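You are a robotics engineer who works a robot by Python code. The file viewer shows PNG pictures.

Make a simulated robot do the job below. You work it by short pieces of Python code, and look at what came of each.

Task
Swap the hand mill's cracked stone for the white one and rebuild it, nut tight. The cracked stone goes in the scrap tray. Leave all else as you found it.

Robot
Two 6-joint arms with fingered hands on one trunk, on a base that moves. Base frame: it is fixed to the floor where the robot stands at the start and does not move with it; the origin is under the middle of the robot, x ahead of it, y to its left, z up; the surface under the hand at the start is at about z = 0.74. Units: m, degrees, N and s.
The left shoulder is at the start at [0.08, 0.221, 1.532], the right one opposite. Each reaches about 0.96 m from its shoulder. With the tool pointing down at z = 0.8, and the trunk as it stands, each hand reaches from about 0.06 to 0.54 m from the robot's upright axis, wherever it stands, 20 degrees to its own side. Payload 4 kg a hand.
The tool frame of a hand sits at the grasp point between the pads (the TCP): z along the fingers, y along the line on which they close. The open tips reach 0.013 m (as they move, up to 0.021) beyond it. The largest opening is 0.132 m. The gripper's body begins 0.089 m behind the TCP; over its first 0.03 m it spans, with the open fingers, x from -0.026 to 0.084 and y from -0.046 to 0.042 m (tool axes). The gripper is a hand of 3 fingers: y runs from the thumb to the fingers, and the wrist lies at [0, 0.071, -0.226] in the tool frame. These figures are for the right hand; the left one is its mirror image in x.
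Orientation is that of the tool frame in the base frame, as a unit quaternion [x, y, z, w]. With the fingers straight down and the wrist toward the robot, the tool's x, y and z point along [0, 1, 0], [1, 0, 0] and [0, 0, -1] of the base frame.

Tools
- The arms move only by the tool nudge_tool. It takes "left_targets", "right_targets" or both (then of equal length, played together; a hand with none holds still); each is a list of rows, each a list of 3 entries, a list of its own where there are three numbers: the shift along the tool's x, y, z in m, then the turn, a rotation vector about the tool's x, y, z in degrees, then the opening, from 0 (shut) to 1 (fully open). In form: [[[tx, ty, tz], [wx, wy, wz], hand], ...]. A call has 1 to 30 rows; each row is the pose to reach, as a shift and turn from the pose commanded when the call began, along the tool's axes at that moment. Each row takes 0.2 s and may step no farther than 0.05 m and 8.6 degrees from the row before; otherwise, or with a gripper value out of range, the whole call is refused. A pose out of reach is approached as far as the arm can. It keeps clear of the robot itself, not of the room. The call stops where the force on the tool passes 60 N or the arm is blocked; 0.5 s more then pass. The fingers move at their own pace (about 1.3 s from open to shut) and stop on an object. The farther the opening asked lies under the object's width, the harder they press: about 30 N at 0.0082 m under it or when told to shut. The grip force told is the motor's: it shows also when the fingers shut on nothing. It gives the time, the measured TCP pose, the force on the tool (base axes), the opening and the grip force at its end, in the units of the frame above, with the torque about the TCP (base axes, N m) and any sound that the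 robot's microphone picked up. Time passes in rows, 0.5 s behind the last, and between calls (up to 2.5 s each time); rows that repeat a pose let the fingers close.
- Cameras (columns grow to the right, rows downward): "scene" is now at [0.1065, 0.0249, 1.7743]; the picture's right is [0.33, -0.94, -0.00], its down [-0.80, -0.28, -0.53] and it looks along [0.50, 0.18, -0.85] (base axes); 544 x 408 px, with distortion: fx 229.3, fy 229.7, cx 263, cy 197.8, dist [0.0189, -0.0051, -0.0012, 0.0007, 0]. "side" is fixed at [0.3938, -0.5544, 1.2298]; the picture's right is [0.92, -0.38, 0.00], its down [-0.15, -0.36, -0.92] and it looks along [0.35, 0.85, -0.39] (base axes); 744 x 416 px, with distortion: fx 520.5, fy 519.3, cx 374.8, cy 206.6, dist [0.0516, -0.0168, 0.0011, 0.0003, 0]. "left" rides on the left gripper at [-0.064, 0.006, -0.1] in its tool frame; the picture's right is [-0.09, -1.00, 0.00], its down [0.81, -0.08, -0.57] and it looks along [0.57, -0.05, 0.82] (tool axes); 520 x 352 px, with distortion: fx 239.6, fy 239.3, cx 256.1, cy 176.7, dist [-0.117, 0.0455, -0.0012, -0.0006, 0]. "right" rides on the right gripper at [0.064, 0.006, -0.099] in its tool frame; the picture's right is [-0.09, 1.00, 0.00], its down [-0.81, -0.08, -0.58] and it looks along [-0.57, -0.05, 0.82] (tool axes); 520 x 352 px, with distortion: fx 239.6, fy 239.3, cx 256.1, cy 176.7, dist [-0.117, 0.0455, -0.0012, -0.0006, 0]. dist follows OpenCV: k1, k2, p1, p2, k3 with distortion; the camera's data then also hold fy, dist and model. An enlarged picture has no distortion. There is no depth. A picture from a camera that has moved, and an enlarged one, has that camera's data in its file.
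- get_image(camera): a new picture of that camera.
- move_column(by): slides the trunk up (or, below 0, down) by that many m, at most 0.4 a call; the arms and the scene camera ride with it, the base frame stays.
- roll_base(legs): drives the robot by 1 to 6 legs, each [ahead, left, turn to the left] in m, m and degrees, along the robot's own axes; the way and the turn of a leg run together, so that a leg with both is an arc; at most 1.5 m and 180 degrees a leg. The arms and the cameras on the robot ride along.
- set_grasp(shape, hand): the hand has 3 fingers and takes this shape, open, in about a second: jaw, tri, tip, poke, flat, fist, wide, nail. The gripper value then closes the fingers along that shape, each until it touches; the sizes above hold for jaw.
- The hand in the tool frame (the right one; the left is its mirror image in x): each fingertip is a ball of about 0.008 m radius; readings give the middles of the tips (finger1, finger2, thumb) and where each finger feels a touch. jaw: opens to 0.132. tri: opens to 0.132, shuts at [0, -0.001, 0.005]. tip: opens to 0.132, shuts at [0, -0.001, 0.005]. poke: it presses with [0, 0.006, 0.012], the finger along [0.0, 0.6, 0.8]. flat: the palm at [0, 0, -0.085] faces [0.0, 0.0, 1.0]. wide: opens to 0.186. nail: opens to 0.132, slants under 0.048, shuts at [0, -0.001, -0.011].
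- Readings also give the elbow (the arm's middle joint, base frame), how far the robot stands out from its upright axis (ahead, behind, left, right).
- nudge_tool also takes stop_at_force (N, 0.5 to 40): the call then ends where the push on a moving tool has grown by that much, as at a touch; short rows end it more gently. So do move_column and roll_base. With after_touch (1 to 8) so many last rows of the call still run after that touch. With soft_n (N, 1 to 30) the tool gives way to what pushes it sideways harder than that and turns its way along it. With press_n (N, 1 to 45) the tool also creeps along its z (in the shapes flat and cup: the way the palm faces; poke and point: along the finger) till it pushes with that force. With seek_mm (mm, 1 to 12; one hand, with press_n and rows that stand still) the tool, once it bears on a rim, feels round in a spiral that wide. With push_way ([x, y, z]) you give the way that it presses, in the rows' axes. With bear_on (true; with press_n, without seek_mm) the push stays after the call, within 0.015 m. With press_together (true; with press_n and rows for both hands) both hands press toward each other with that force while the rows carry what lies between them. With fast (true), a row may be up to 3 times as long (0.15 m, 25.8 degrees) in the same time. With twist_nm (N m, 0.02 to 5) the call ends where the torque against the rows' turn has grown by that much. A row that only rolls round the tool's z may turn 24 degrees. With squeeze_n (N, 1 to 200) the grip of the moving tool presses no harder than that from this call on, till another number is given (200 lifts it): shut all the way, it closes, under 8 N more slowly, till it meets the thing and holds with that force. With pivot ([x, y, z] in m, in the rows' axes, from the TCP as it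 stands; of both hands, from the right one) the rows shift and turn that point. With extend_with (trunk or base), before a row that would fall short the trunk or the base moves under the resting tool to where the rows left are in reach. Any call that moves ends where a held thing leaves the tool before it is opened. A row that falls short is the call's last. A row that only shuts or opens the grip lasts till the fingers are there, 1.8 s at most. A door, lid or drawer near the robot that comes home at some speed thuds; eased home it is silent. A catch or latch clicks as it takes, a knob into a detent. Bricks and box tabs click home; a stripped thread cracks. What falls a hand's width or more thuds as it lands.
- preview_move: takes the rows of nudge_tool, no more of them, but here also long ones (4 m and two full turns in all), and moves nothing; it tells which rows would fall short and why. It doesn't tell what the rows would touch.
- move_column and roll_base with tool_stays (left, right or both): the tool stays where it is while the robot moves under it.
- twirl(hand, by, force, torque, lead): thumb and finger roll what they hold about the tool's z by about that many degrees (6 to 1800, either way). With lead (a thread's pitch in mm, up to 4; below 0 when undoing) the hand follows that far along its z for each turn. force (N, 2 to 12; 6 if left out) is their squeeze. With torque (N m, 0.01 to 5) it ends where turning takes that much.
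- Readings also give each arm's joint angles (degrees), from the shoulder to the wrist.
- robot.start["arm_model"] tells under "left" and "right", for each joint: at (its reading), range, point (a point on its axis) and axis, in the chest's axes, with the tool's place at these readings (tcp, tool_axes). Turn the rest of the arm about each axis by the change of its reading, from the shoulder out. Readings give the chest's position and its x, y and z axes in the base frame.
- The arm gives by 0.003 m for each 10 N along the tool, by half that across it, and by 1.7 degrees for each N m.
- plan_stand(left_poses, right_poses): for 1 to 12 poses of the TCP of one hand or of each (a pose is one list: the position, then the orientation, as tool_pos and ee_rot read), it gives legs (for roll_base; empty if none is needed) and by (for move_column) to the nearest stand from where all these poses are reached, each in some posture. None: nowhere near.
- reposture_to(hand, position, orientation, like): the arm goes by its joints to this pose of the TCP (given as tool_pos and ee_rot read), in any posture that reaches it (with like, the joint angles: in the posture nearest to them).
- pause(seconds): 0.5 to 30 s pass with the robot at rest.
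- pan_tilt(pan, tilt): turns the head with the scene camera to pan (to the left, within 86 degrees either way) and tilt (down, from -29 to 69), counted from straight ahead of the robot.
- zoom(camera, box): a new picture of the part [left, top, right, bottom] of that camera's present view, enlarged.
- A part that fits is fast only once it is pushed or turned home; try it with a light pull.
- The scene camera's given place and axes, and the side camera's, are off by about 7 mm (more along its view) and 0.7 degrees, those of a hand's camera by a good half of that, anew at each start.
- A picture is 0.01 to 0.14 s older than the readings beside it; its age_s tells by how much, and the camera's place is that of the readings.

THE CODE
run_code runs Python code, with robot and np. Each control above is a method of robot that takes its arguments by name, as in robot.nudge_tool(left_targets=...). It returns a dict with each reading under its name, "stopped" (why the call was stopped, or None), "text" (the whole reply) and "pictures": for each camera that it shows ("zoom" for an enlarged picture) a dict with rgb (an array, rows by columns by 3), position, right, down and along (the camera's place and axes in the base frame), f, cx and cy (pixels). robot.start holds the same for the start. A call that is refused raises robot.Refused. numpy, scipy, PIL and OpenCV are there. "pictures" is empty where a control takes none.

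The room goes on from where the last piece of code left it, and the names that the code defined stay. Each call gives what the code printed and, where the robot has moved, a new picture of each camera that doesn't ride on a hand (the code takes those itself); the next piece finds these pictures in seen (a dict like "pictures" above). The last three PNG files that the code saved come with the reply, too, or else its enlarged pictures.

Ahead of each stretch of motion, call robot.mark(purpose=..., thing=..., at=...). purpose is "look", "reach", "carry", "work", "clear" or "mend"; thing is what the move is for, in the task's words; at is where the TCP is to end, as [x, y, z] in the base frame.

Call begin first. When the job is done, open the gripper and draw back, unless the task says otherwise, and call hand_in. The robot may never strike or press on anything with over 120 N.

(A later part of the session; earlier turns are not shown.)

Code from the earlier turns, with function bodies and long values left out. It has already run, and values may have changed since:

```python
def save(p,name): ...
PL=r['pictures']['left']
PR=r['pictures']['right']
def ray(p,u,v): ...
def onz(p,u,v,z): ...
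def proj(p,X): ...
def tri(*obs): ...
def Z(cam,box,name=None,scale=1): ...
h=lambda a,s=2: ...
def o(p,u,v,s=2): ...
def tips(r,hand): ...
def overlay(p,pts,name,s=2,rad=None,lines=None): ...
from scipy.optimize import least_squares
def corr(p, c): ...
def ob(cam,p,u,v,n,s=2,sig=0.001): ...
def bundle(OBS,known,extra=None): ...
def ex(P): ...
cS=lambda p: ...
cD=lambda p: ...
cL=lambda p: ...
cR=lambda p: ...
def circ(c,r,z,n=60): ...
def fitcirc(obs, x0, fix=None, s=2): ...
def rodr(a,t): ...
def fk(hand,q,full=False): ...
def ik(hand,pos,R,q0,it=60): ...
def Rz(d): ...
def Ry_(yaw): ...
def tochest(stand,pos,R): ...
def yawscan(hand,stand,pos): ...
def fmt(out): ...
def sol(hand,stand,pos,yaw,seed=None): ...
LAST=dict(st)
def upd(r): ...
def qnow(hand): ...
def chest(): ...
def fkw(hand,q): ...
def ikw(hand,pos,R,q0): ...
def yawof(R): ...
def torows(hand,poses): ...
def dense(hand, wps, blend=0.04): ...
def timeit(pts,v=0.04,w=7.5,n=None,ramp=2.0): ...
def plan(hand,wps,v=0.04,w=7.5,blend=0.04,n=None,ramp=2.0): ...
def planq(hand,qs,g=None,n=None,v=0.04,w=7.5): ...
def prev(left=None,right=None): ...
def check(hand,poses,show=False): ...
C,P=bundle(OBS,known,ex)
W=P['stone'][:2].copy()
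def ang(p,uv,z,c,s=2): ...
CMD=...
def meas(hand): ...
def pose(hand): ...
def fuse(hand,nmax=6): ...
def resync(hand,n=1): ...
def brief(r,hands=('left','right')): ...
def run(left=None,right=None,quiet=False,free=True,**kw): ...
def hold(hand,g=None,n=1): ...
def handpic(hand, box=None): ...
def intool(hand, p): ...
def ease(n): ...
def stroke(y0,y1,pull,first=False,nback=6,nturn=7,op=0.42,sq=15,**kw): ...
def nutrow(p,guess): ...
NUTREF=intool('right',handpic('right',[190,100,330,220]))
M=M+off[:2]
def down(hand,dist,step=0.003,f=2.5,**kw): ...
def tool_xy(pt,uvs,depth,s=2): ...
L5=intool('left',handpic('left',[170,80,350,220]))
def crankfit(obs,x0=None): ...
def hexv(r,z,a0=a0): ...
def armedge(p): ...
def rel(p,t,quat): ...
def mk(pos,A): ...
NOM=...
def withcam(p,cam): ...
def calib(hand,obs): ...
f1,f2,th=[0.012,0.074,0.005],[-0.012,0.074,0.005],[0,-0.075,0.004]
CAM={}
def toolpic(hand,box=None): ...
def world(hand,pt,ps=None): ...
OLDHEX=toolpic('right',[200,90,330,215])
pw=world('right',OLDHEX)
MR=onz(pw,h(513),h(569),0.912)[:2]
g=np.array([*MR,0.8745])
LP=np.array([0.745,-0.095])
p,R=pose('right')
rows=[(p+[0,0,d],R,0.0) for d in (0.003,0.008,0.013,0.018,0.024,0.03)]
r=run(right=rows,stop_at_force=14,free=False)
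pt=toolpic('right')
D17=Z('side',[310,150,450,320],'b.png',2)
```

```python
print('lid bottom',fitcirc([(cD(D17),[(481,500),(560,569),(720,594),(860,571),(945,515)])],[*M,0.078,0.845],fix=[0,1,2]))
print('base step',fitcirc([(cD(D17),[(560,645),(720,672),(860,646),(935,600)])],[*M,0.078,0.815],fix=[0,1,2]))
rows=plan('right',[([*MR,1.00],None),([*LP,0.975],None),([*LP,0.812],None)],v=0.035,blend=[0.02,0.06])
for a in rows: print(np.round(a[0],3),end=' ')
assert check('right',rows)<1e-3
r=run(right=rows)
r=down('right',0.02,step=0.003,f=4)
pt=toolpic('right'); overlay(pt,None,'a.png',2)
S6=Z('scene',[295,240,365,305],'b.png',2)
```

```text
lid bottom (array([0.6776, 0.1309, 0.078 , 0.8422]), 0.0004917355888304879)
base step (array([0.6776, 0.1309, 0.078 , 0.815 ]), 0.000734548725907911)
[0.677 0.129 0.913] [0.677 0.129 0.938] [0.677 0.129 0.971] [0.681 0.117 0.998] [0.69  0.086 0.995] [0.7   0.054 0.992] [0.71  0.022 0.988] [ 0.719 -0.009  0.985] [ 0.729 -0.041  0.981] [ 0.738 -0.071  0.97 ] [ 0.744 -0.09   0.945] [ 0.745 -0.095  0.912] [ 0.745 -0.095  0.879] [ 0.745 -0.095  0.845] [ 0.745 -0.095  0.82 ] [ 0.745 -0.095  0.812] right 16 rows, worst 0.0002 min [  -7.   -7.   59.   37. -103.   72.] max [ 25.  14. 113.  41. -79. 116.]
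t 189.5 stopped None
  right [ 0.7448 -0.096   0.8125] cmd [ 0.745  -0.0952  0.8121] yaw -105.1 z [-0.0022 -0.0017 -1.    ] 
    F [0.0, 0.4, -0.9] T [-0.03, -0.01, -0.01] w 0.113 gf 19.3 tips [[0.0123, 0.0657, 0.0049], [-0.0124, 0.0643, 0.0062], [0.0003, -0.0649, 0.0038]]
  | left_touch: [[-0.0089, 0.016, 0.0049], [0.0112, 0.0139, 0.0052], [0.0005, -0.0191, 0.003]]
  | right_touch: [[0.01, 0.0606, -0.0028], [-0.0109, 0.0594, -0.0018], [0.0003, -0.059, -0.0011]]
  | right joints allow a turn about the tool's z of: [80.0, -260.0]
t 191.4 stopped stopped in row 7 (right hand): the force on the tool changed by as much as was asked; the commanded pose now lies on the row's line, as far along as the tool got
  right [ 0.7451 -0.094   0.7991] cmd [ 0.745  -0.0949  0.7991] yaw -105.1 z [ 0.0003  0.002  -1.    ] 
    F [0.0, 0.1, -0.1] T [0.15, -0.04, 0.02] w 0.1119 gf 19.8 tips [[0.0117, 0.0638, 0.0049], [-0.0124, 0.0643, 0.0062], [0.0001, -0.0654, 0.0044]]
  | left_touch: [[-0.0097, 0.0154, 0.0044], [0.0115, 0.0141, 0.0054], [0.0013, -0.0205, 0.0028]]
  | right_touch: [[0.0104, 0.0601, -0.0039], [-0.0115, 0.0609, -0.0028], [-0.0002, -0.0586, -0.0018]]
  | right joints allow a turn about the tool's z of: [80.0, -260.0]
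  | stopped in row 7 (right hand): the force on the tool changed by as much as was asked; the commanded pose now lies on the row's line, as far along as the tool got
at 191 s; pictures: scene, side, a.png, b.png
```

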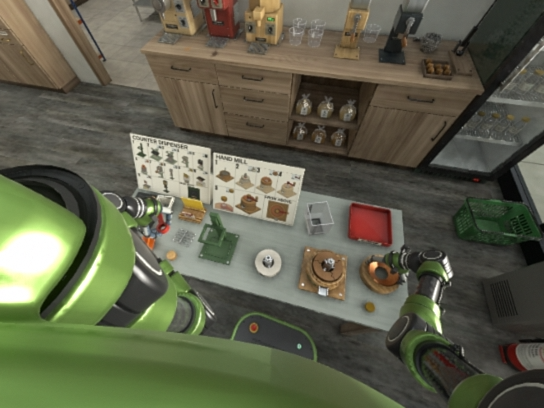

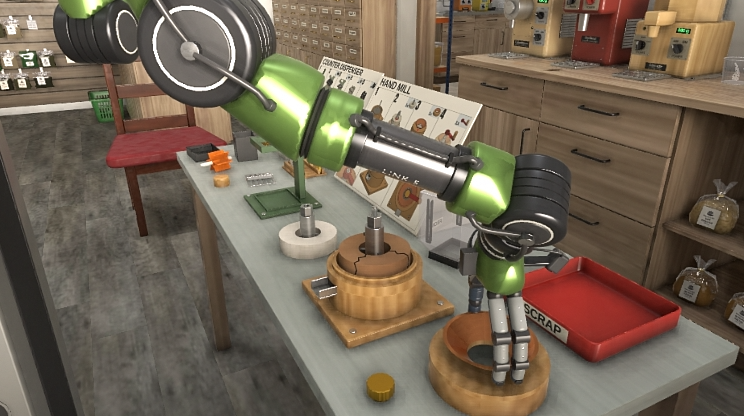

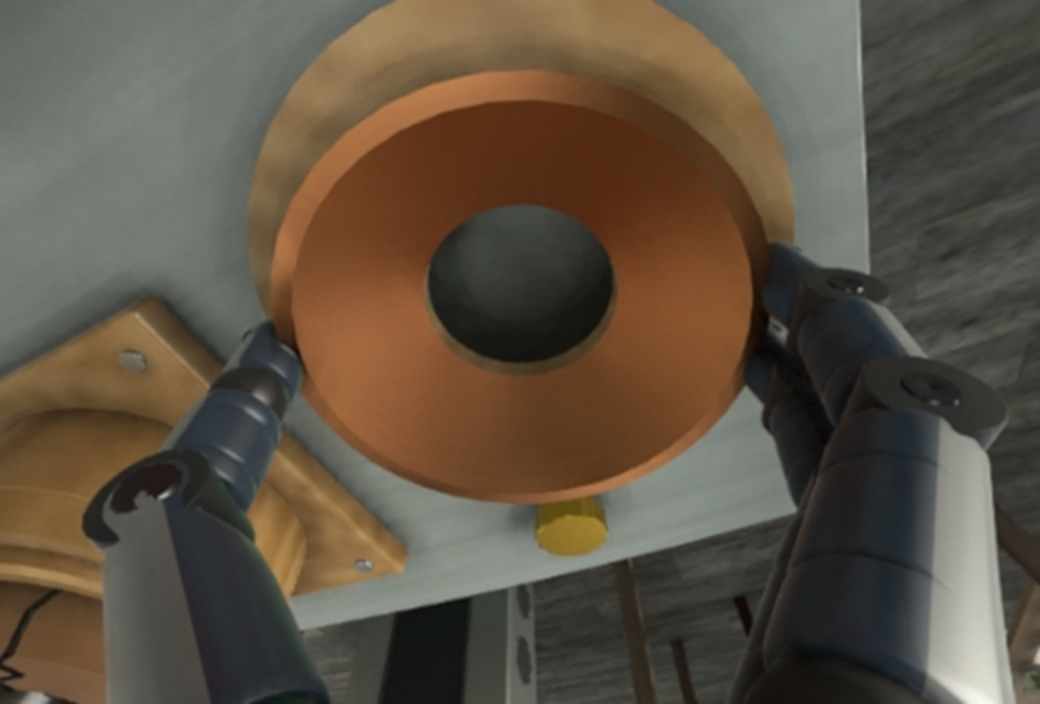

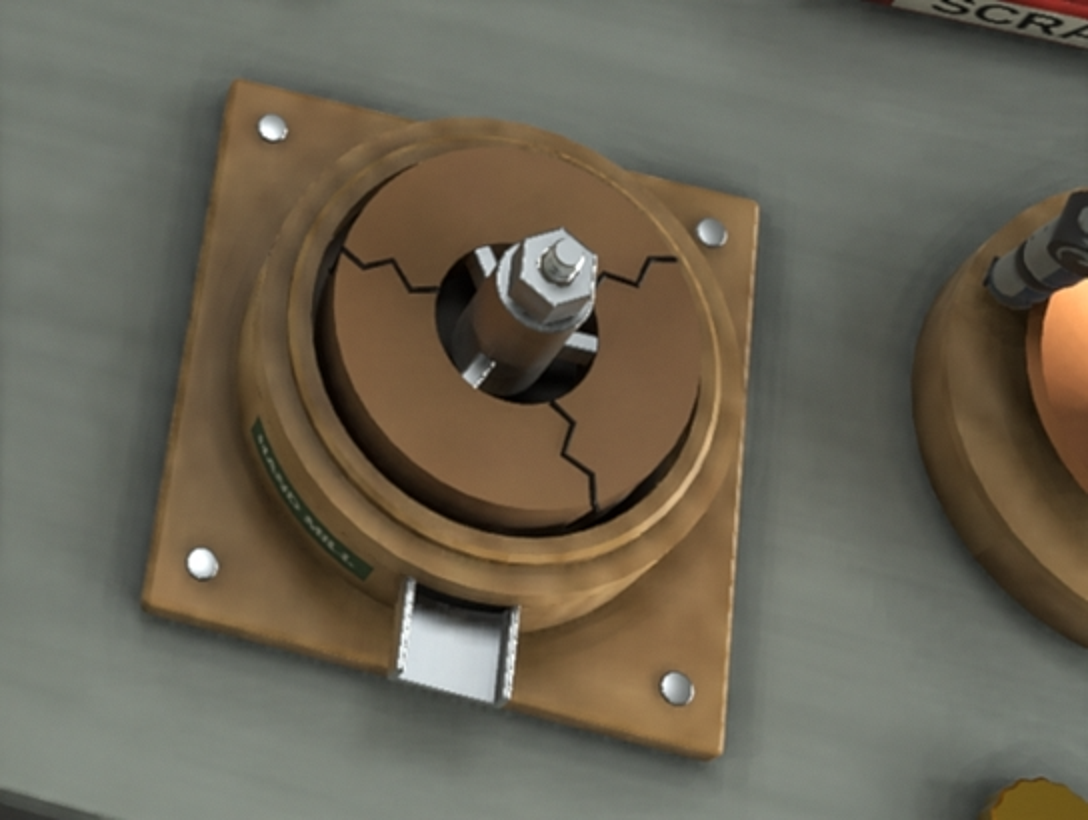

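```python
LIDPARK=pose('right'); p,R=pose('right')
robot.mark(purpose='clear',thing='hopper lid',at=[*p[:2],0.84])
r=run(right=hold('right',1.0),quiet=True,free=False)
robot.mark(purpose='reach',thing='cracked stone',at=[*MR,0.873])
rows=plan('right',[(p+[0,0,0.05],None,1.0),([0.725,-0.03,0.955],None,0.8),([*MR,0.955],-105,0.45),([*MR,0.885],-105,0.40)],v=0.04,blend=[0.02,0.05,0.03])
for a in rows: print(np.round(a[0],3),round(a[2],2),end=' ')
assert check('right',rows)<1e-3
r=run(right=rows)
pt=toolpic('right',[180,80,340,240]); pw=world('right',pt); overlay(pw,None,'a.png',2,lines=[circ(MR,0.004,0.912),circ(MR,0.0132,0.899),circ(MR,0.0147,0.881)])
D18=Z('side',[310,150,450,320],'b.png',2)
```

```text
[ 0.745 -0.095  0.809] 1.0 [ 0.745 -0.094  0.838] 1.0 [ 0.74  -0.08   0.874] 0.95 [ 0.734 -0.06   0.907] 0.89 [ 0.727 -0.036  0.937] 0.82 [ 0.717 -0.002  0.953] 0.74 [0.705 0.036 0.955] 0.66 [0.694 0.073 0.955] 0.57 [0.683 0.11  0.954] 0.49 [0.677 0.129 0.924] 0.43 [0.677 0.129 0.895] 0.41 [0.677 0.129 0.885] 0.4 right 12 rows, worst 0.0002 min [ -7.  -7.  58.  37. -97.  71.] max [ 25.  14. 107.  40. -76. 111.]
t 195.6 stopped None
  right [0.6761 0.1291 0.8852] cmd [0.6769 0.1293 0.8851] yaw -105.1 z [-0.0003 -0.002  -1.    ] 
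    F [-0.1, -0.4, -0.4] T [0.03, -0.02, -0.02] w 0.052 gf 0.0 tips [[0.0124, 0.0346, 0.0047], [-0.0124, 0.0331, 0.006], [0.0002, -0.035, 0.0041]]
  | left_touch: [[-0.0092, 0.0156, 0.0039], [0.0117, 0.015, 0.0046], [0.0006, -0.0204, 0.0028]]
  | right joints allow a turn about the tool's z of: [50.0, -70.0]
at 196 s; pictures: scene, side, a.png, b.png
```

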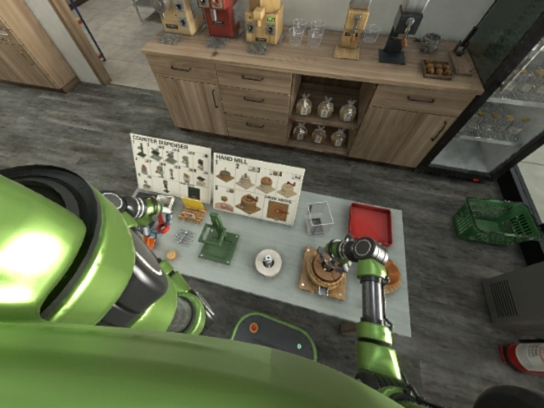

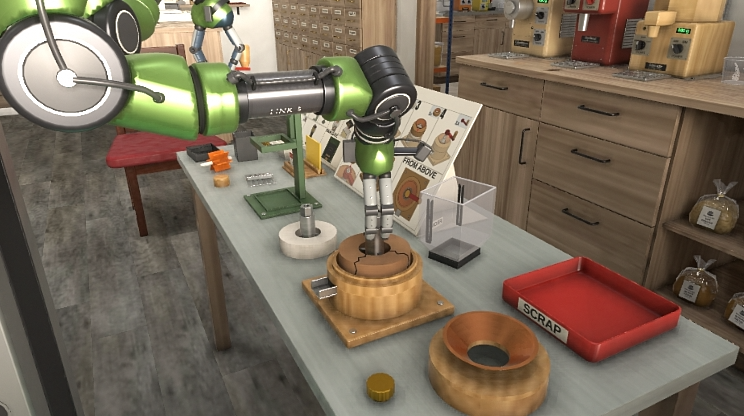

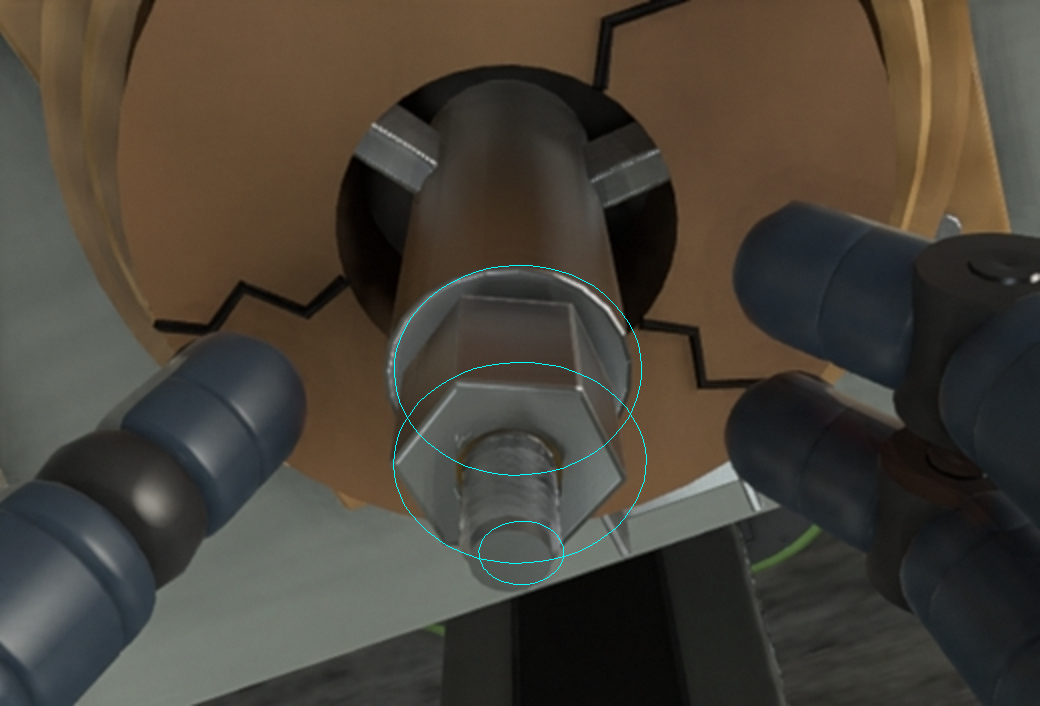

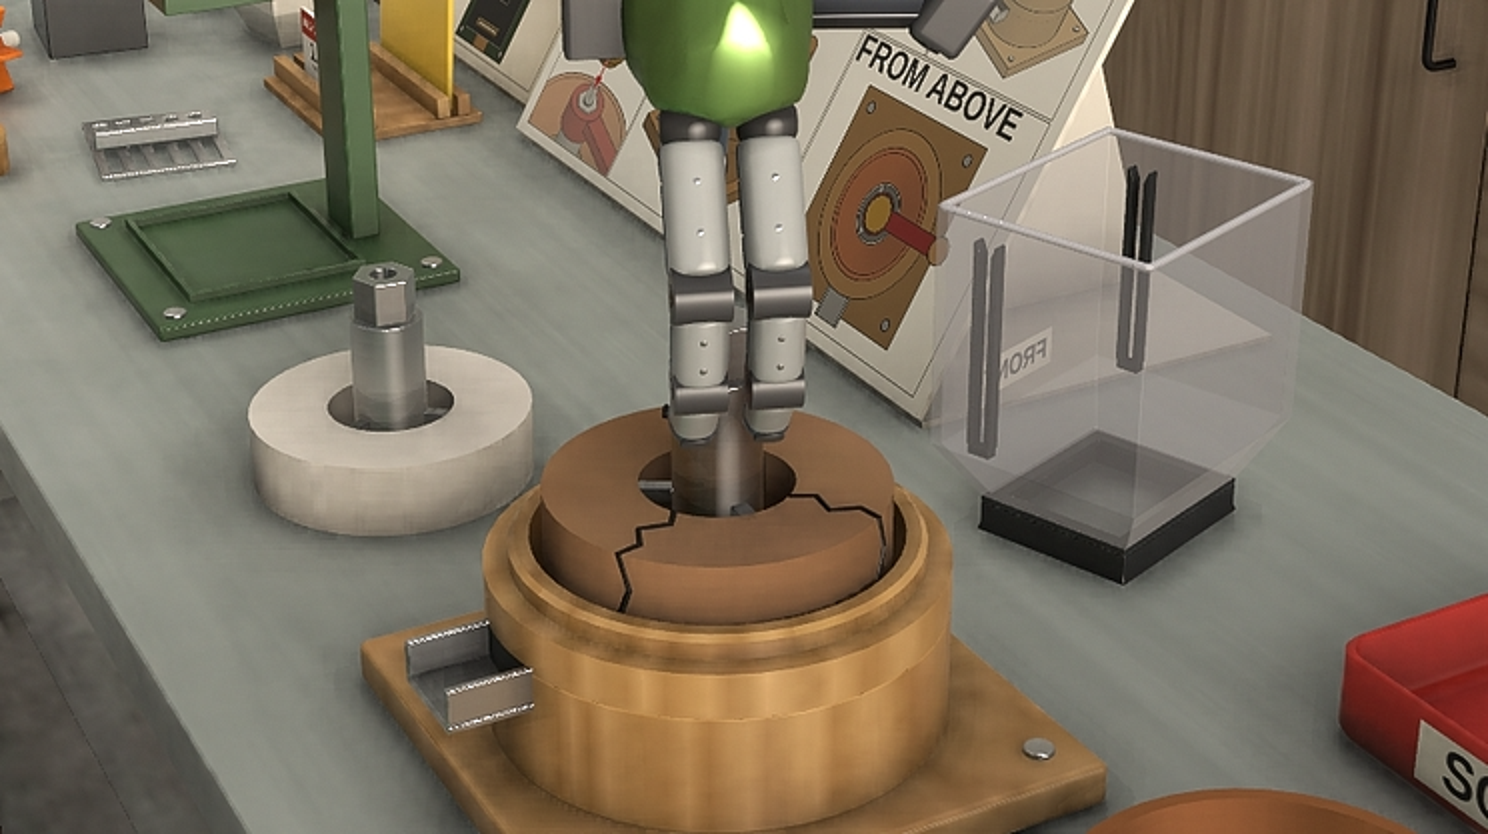

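```python
MR=(onz(pw,h(511),h(559),0.912)[:2]+onz(pw,h(510),h(467),0.899)[:2])/2; print(MR)
g=np.array([*MR,0.874]); R=Ry_(-105)
r=run(right=plan('right',[(g,-105)],v=0.008)+[(g,R,0.0)]*3,squeeze_n=35,free=False)
STONE0=pose('right'); STREF=toolpic('right',[180,100,340,260]); overlay(STREF,None,'a.png',2); STT=(LAST['right_fingertips'],LAST['right_touch'])
robot.mark(purpose='carry',thing='cracked stone: to the scrap tray',at=[0.965,-0.028,0.806])
rows=[(g+[0,0,d],R,0.0) for d in (0.004,0.01,0.02,0.035,0.055,0.075,0.095,0.112,0.122,0.126)]
r=run(right=rows,free=False)
STREF2=toolpic('right',[180,100,340,260]); overlay(STREF2,None,'b.png',2)
D19=Z('side',[310,120,450,290],'c.png',2)
```

```text
[0.6774 0.1304]
t 199.6 stopped None
  right [0.6772 0.1308 0.8741] cmd [0.6774 0.1304 0.874 ] yaw -104.9 z [-0.0025 -0.0037 -1.    ] 
    F [-1.0, -0.1, -0.5] T [-0.07, 0.03, 0.09] w 0.0222 gf 29.7 tips [[0.0113, 0.0178, 0.0046], [-0.0124, 0.0159, 0.0056], [-0.0005, -0.0202, 0.0027]]
  | left_mean force: [-0.02, 0.14, -1.36]
  | left_touch: [[-0.0089, 0.0161, 0.0043], [0.0111, 0.014, 0.005], [0.0008, -0.0209, 0.0031]]
  | right_mean force: [-0.52, 0.76, 0.09]
  | right_touch: [[0.01, 0.0123, 0.0047], [-0.0088, 0.0108, 0.0048], [0.0024, -0.0141, 0.0026]]
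  | right joints allow a turn about the tool's z of: [50.0, -70.0]
t 202.1 stopped None
  right [0.6782 0.1314 1.002 ] cmd [0.6774 0.1304 1.    ] yaw -105.1 z [-0.0003 -0.002  -1.    ] 
    F [-1.0, -0.8, -9.1] T [-0.01, 0.01, 0.0] w 0.0205 gf 30.0 tips [[0.0123, 0.0183, 0.0047], [-0.0121, 0.0148, 0.0047], [0.0003, -0.0196, 0.0031]]
  | left_touch: [[-0.0091, 0.0157, 0.0038], [0.0109, 0.0145, 0.0045], [0.001, -0.0199, 0.002]]
  | right_touch: [[0.0104, 0.0125, 0.0047], [-0.0089, 0.0093, 0.0051], [0.0007, -0.0136, 0.0029]]
  | right joints allow a turn about the tool's z of: [50.0, -40.0]
at 202 s; pictures: scene, side, a.png, b.png, c.png
```

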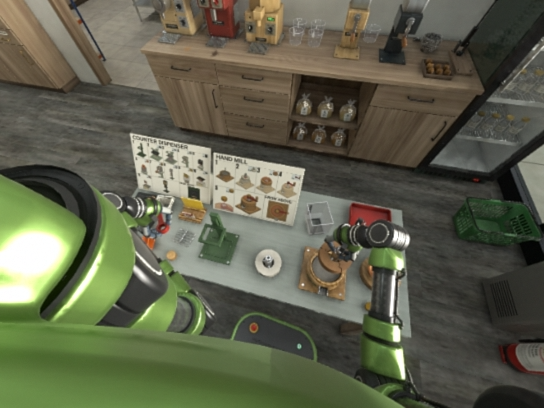

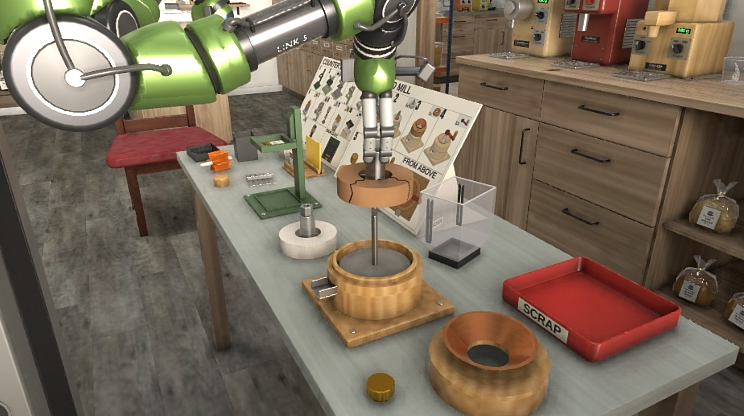

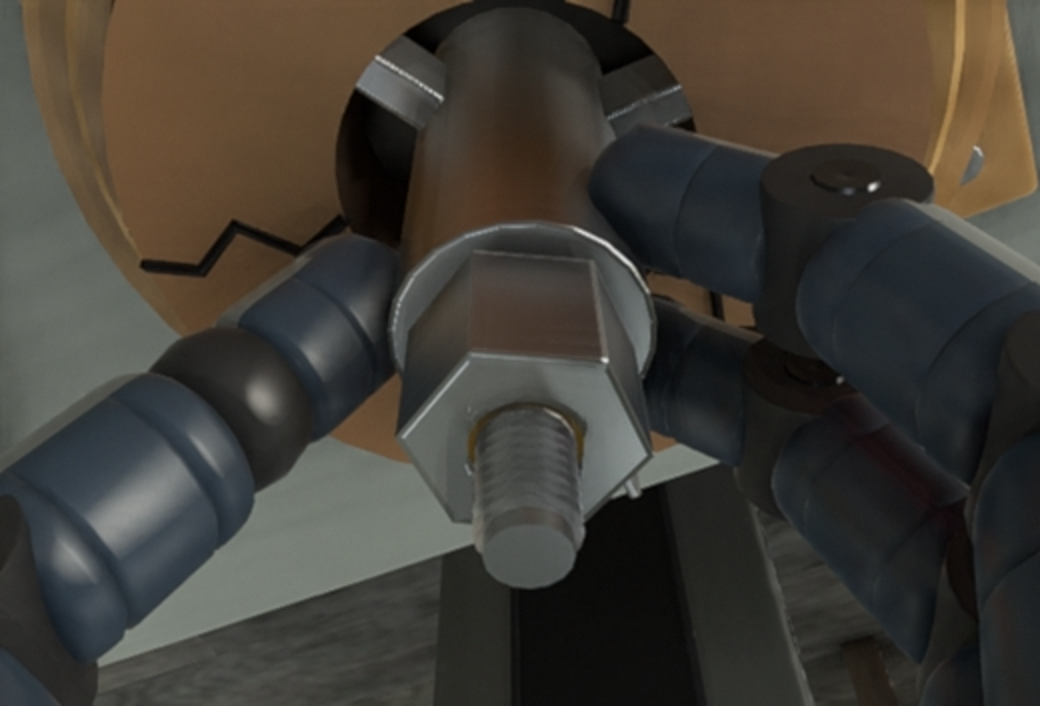

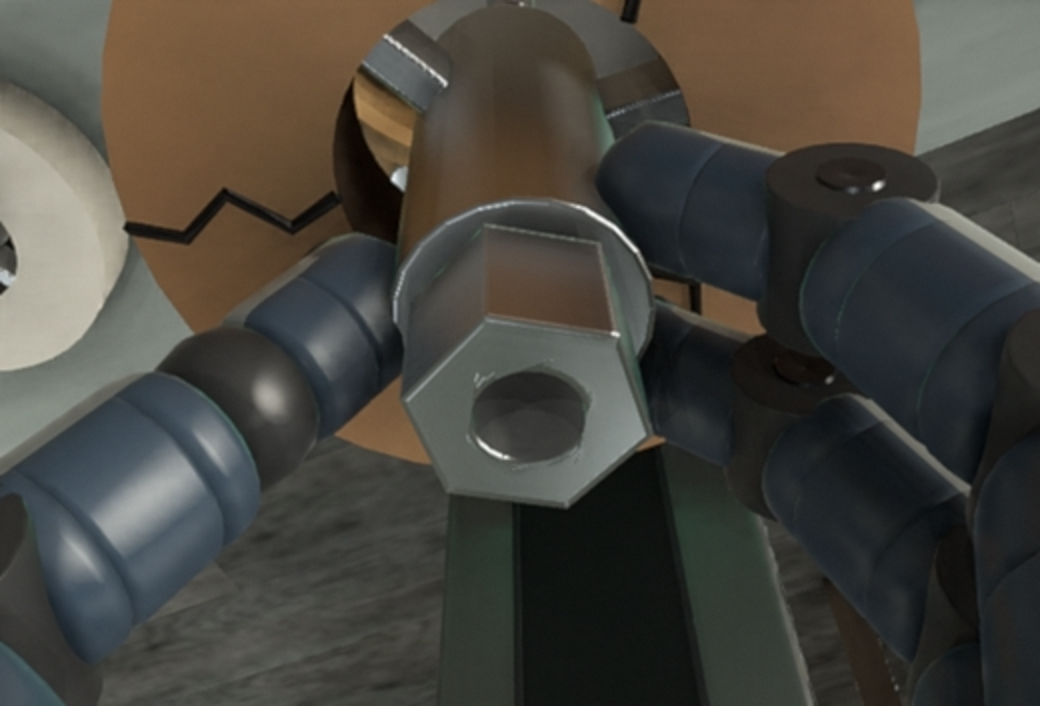

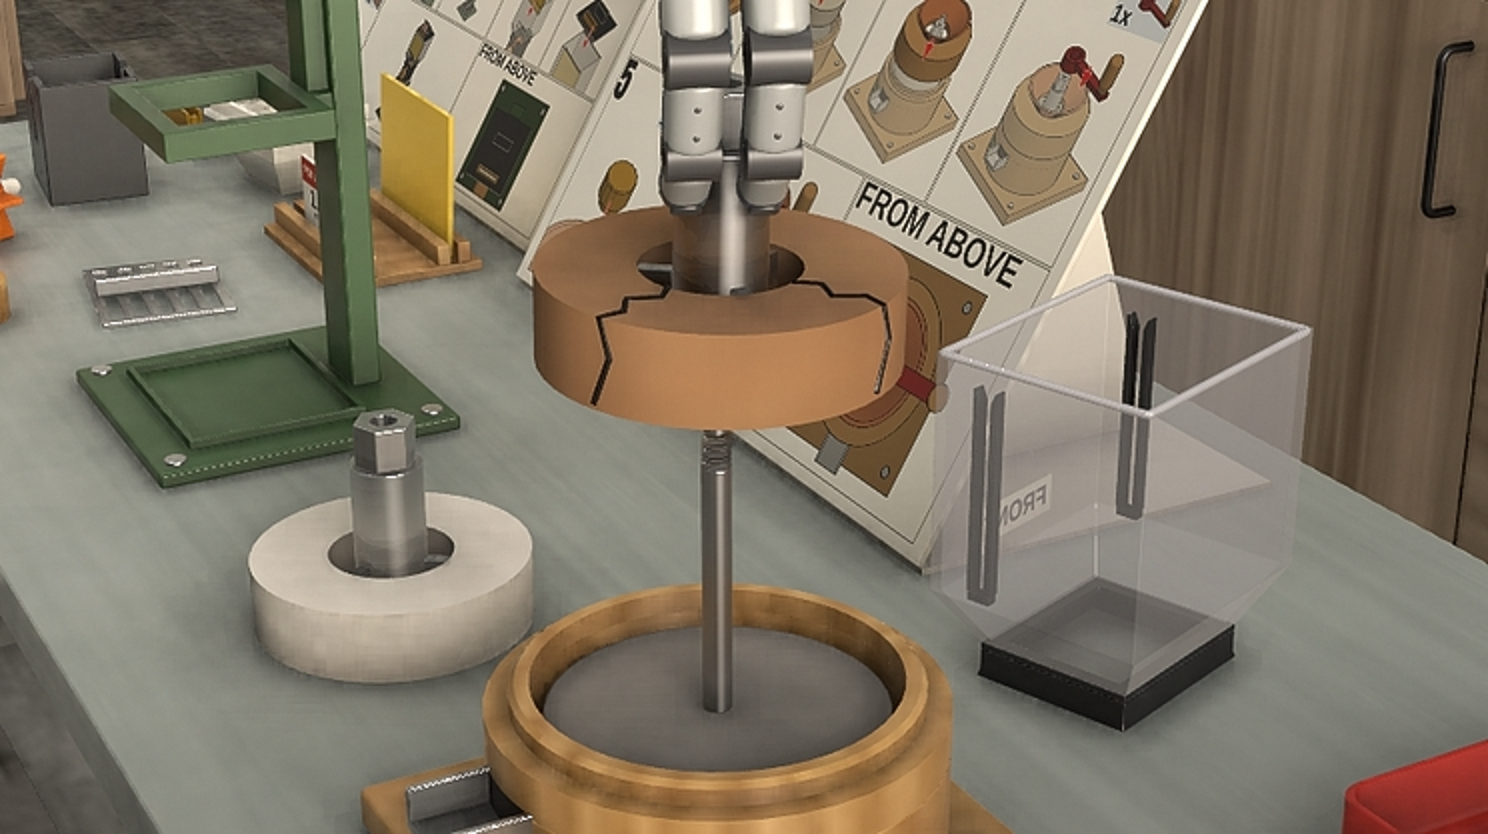

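```python
TP=np.array([0.968,-0.031])
rows=plan('right',[([0.80,0.04,1.0],-116),([*TP,0.968],-132)],v=0.035,blend=0.08,ramp=3)
assert check('right',rows,True)<1e-3
r=run(right=rows,free=False)
def column(by,**kw):
    r=upd(robot.move_column(by=by,**kw))
    for hd in CMD:
        CMD[hd][0]=CMD[hd][0]+[0,0,by]
    brief(r); print(LAST['trunk travel left (down, up)']); return r
if not r['stopped'] and np.linalg.norm(meas('right')[0]-pose('right')[0])<0.006:
    r=column(-0.14)
D20=Z('side',[490,200,744,400],'a.png',2)
STREF3=toolpic('right',[180,100,340,260]); overlay(STREF3,None,'b.png',2)
```

```text
[0.682 0.127 1.   ] -105 0 [ -6.  -5. 114.  37. -91. 118.] 0.0001
[0.695 0.117 1.   ] -107 0 [ -4.  -4. 112.  37. -92. 118.] 0.0
[0.718 0.1   1.   ] -109 0 [ -2.  -1. 109.  37. -92. 117.] 0.0
[0.745 0.081 1.   ] -111 0 [  1.   3. 105.  37. -92. 117.] 0.0
[0.773 0.062 0.999] -114 0 [  4.   7. 100.  37. -91. 116.] 0.0
[0.802 0.044 0.997] -116 0 [  5.  11.  95.  37. -89. 116.] 0.0
[0.831 0.029 0.993] -119 0 [  7.  15.  88.  37. -87. 116.] 0.0
[0.861 0.014 0.988] -122 0 [  8.  19.  81.  36. -83. 116.] 0.0
[0.892 0.001 0.983] -125 0 [  9.  24.  73.  36. -79. 115.] 0.0
[ 0.922 -0.012  0.977] -128 0 [  9.  29.  64.  36. -75. 115.] 0.0
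[ 0.948 -0.022  0.972] -130 0 [ 10.  34.  54.  36. -70. 114.] 0.0
[ 0.963 -0.029  0.969] -132 0 [ 10.  38.  48.  36. -67. 113.] 0.0
[ 0.968 -0.031  0.968] -132 0 [ 10.  39.  45.  37. -66. 112.] 0.0002
right 13 rows, worst 0.0002 min [ -6.  -5.  45.  36. -92. 112.] max [ 10.  39. 114.  37. -66. 118.]
t 205.3 stopped None
  right [ 0.9696 -0.0311  0.9695] cmd [ 0.968 -0.031  0.968] yaw -131.8 z [ 0.0014  0.0037 -1.    ] 
    F [-0.2, -0.5, -9.8] T [-0.02, 0.02, -0.04] w 0.0207 gf 30.0 tips [[0.0129, 0.017, 0.0054], [-0.0118, 0.0145, 0.004], [0.0003, -0.0196, 0.0031]]
  | left_touch: [[-0.0083, 0.0165, 0.0044], [0.0108, 0.0139, 0.0054], [0.0008, -0.0206, 0.0024]]
  | right_touch: [[0.0106, 0.0118, 0.005], [-0.0087, 0.01, 0.0036], [0.0008, -0.0142, 0.0031]]
  | right joints allow a turn about the tool's z of: [40.0, -20.0]
t 207.7 stopped None
  left [0.541  0.7299 0.9128] cmd [0.5401 0.7301 0.9101] yaw 160.0 z [ 0.0005  0.0028 -1.    ] 
    F [0.1, 0.0, -0.8] T [-0.01, 0.1, 0.04] w 0.0317 gf 30.0 tips [[-0.0119, 0.0206, 0.004], [0.0121, 0.0187, 0.0044], [-0.0005, -0.0258, 0.0031]]
  right [ 0.9689 -0.0317  0.8305] cmd [ 0.968 -0.031  0.828] yaw -131.7 z [ 0.0033  0.003  -1.    ] 
    F [-1.3, -0.4, -9.6] T [0.04, 0.02, 0.0] w 0.0206 gf 29.7 tips [[0.0129, 0.017, 0.0054], [-0.0118, 0.0145, 0.004], [0.0, -0.0203, 0.003]]
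  | left_touch: [[-0.0091, 0.0155, 0.0044], [0.0114, 0.0136, 0.0053], [0.0015, -0.0193, 0.003]]
  | right_touch: [[0.0106, 0.0117, 0.0045], [-0.0092, 0.0092, 0.0036], [0.0013, -0.014, 0.0039]]
[-0.645, 0.195]
at 208 s; pictures: scene, side, a.png, b.png
```

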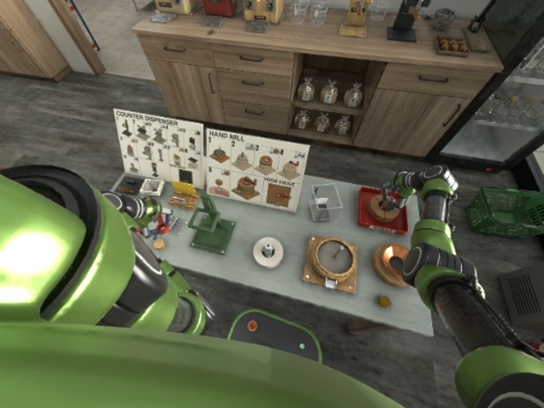

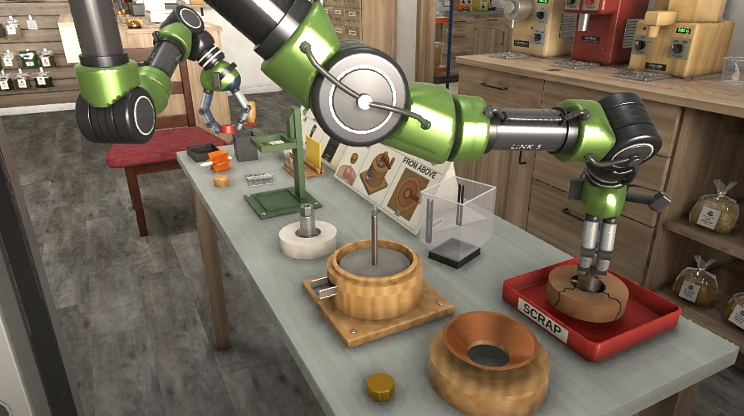

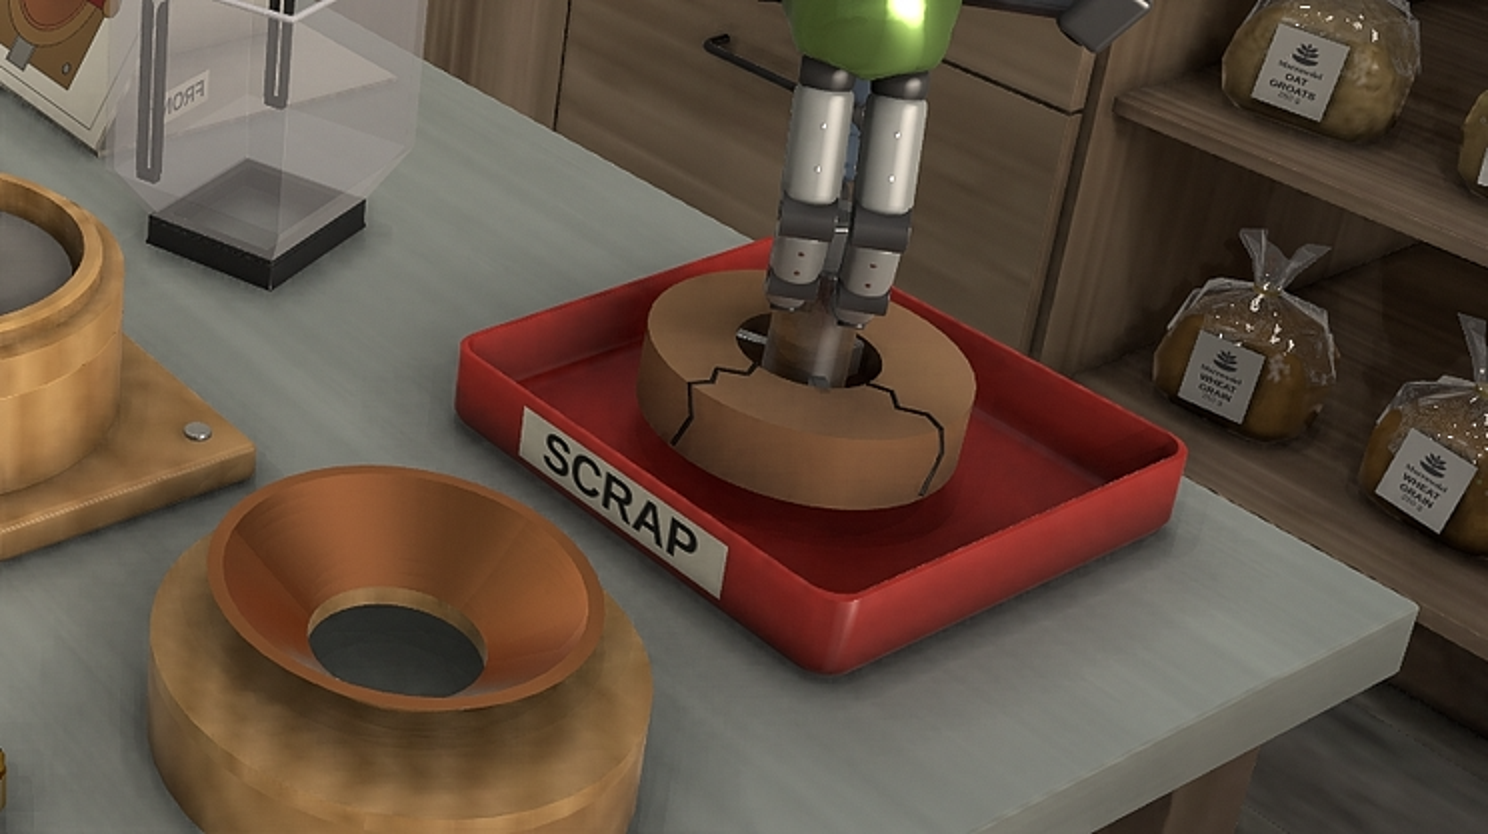

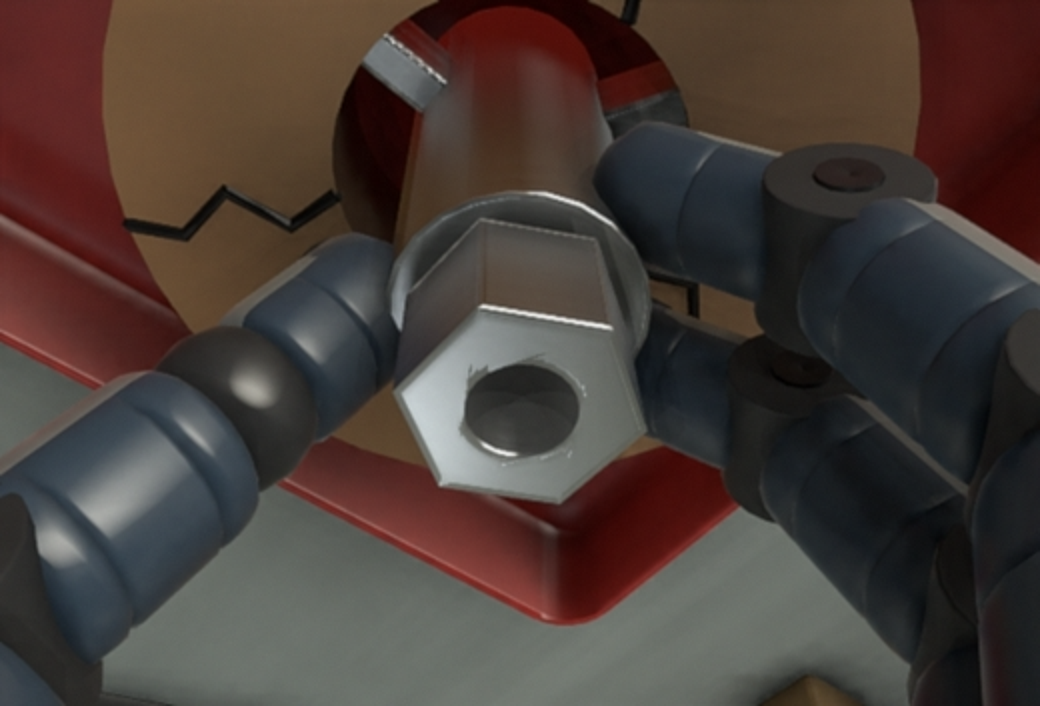

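```python
r=down('right',0.032,step=0.004,f=8)
D20=Z('side',[490,200,744,400],'a.png',2)
```

```text
t 209.7 stopped stopped in row 8 (right hand): the force on the tool changed by as much as was asked; the commanded pose now lies on the row's line, as far along as the tool got
  right [ 0.9696 -0.0311  0.8103] cmd [ 0.9684 -0.031   0.8103] yaw -131.7 z [ 0.0033  0.003  -1.    ] 
    F [-0.3, -0.7, -7.7] T [0.04, -0.04, -0.04] w 0.0207 gf 30.1 tips [[0.0129, 0.017, 0.0054], [-0.0117, 0.0133, 0.0042], [-0.0006, -0.02, 0.0046]]
  | left_touch: [[-0.009, 0.0168, 0.0041], [0.0111, 0.014, 0.005], [0.0011, -0.0196, 0.0029]]
  | right_touch: [[0.0097, 0.012, 0.0058], [-0.0082, 0.0096, 0.0042], [0.001, -0.0152, 0.0037]]
  | right joints allow a turn about the tool's z of: [40.0, -20.0]
  | stopped in row 8 (right hand): the force on the tool changed by as much as was asked; the commanded pose now lies on the row's line, as far along as the tool got
at 210 s; pictures: scene, side, a.png
```

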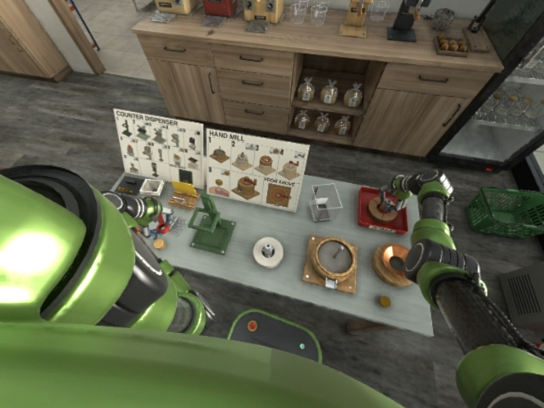

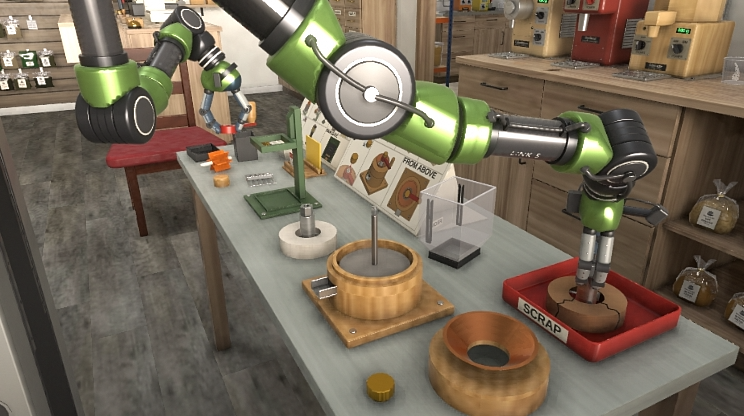

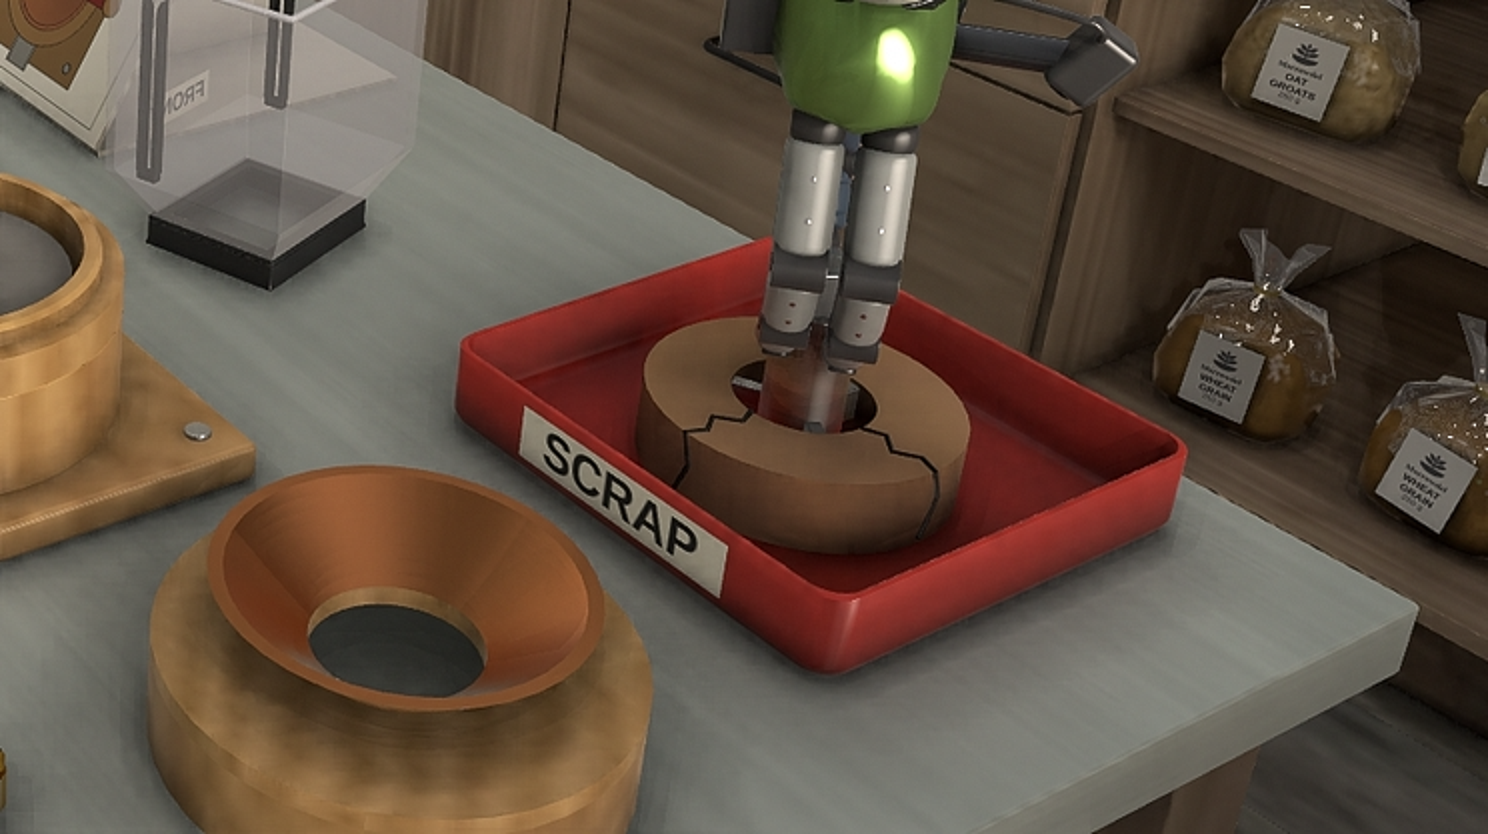

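```python
p,R=pose('right'); q=p-[0,0,0.002]
r=run(right=[(q,R,0.0),(q,R,0.45)],free=False)
robot.mark(purpose='clear',thing='cracked stone',at=[*q[:2],q[2]+0.14])
r=column(0.14); fuse('right'); fuse('left')
robot.mark(purpose='reach',thing='white stone',at=[*W,0.804])
rows=plan('right',[([0.74,0.22,0.985],-112),([*W,0.94],-105),([*W,0.85],-105,0.42)],v=0.045,blend=[0.1,0.05])
assert check('right',rows,True)<1e-3
r=run(right=rows)
pt=toolpic('right',[180,60,340,220]); pw=world('right',pt); overlay(pw,None,'a.png',2,lines=[circ(W,0.006,0.829),circ(W,0.0128,0.829),circ(W,0.0147,0.811),circ(W,0.026,0.770)])
D20=Z('side',[490,200,744,400],'b.png',2)
```

```text
t 212.1 stopped None
  right [ 0.9693 -0.0313  0.808 ] cmd [ 0.9684 -0.031   0.8083] yaw -131.7 z [ 0.0033  0.003  -1.    ] 
    F [-0.9, 0.4, 0.1] T [-0.02, -0.04, -0.02] w 0.059 gf 0.1 tips [[0.0123, 0.0377, 0.0057], [-0.0119, 0.0374, 0.0051], [0.0006, -0.0395, 0.0035]]
  | left_touch: [[-0.0091, 0.0151, 0.004], [0.011, 0.0139, 0.0045], [0.0004, -0.0196, 0.003]]
  | right joints allow a turn about the tool's z of: [40.0, -20.0]
t 214.3 stopped None
  left [0.5424 0.7297 1.051 ] cmd [0.5401 0.7301 1.0501] yaw 160.0 z [-0.0007  0.0044 -1.    ] 
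    F [-0.3, -1.0, -1.1] T [-0.05, 0.06, 0.0] w 0.0317 gf 29.9 tips [[-0.0119, 0.0206, 0.004], [0.0121, 0.0187, 0.0044], [-0.0005, -0.0258, 0.0031]]
  right [ 0.9683 -0.03    0.9488] cmd [ 0.9684 -0.031   0.9483] yaw -131.8 z [ 0.0045  0.0004 -1.    ] 
    F [0.0, -0.7, -0.3] T [0.0, 0.0, -0.02] w 0.059 gf 0.0 tips [[0.0123, 0.0377, 0.0057], [-0.0119, 0.0374, 0.0051], [0.0006, -0.0395, 0.0035]]
  | left_touch: [[-0.0089, 0.0157, 0.004], [0.0105, 0.0135, 0.0048], [0.0011, -0.021, 0.0036]]
[-0.786, 0.054]
[ 0.961 -0.023  0.95 ] -131 0 [ 10.  38.  44.  37. -64. 111.] 0.0
[0.939 0.001 0.953] -129 0 [  8.  32.  55.  36. -68. 114.] 0.0001
[0.911 0.033 0.958] -127 0 [  5.  26.  66.  35. -71. 117.] 0.0001
[0.882 0.064 0.962] -124 0 [  2.  21.  74.  34. -74. 119.] 0.0
[0.853 0.096 0.967] -122 0 [ -2.  17.  81.  34. -76. 122.] 0.0
[0.824 0.128 0.972] -119 0 [ -5.  13.  87.  33. -77. 124.] 0.0
[0.795 0.16  0.976] -117 0 [-10.  10.  93.  32. -78. 127.] 0.0
[0.766 0.192 0.978] -114 0 [-14.   7.  96.  31. -77. 129.] 0.0
[0.739 0.225 0.976] -112 0 [-20.   5.  99.  29. -76. 132.] 0.0
[0.712 0.259 0.971] -110 0 [-25.   3. 100.  28. -74. 135.] 0.0
[0.686 0.293 0.963] -109 0 [-31.   2. 100.  26. -71. 138.] 0.0
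[0.662 0.327 0.953] -107 0 [-37.   2.  98.  24. -68. 141.] 0.0
[0.639 0.357 0.933] -106 0 [-42.   2.  94.  23. -63. 144.] 0.0
[0.631 0.368 0.893] -105 0 [-44.   3.  87.  23. -56. 142.] 0.0
[0.631 0.368 0.861] -105 0 [-44.   4.  80.  25. -51. 139.] 0.0
[0.631 0.368 0.85 ] -105 0 [-44.   4.  78.  26. -49. 138.] 0.0
right 16 rows, worst 0.0001 min [-44.   2.  44.  23. -78. 111.] max [ 10.  38. 100.  37. -49. 144.]
t 218.4 stopped None
  right [0.6309 0.3686 0.8505] cmd [0.6308 0.3685 0.8501] yaw -105.3 z [ 0.0042  0.0015 -1.    ] 
    F [0.8, -0.8, 0.0] T [-0.01, -0.01, -0.02] w 0.0556 gf 0.1 tips [[0.0126, 0.036, 0.0044], [-0.0126, 0.0367, 0.0045], [0.0, -0.0374, 0.0038]]
  | left_touch: [[-0.009, 0.0164, 0.0037], [0.0112, 0.0147, 0.0049], [0.0006, -0.0202, 0.0024]]
  | right joints allow a turn about the tool's z of: [20.0, -330.0]
at 218 s; pictures: scene, side, a.png, b.png
```

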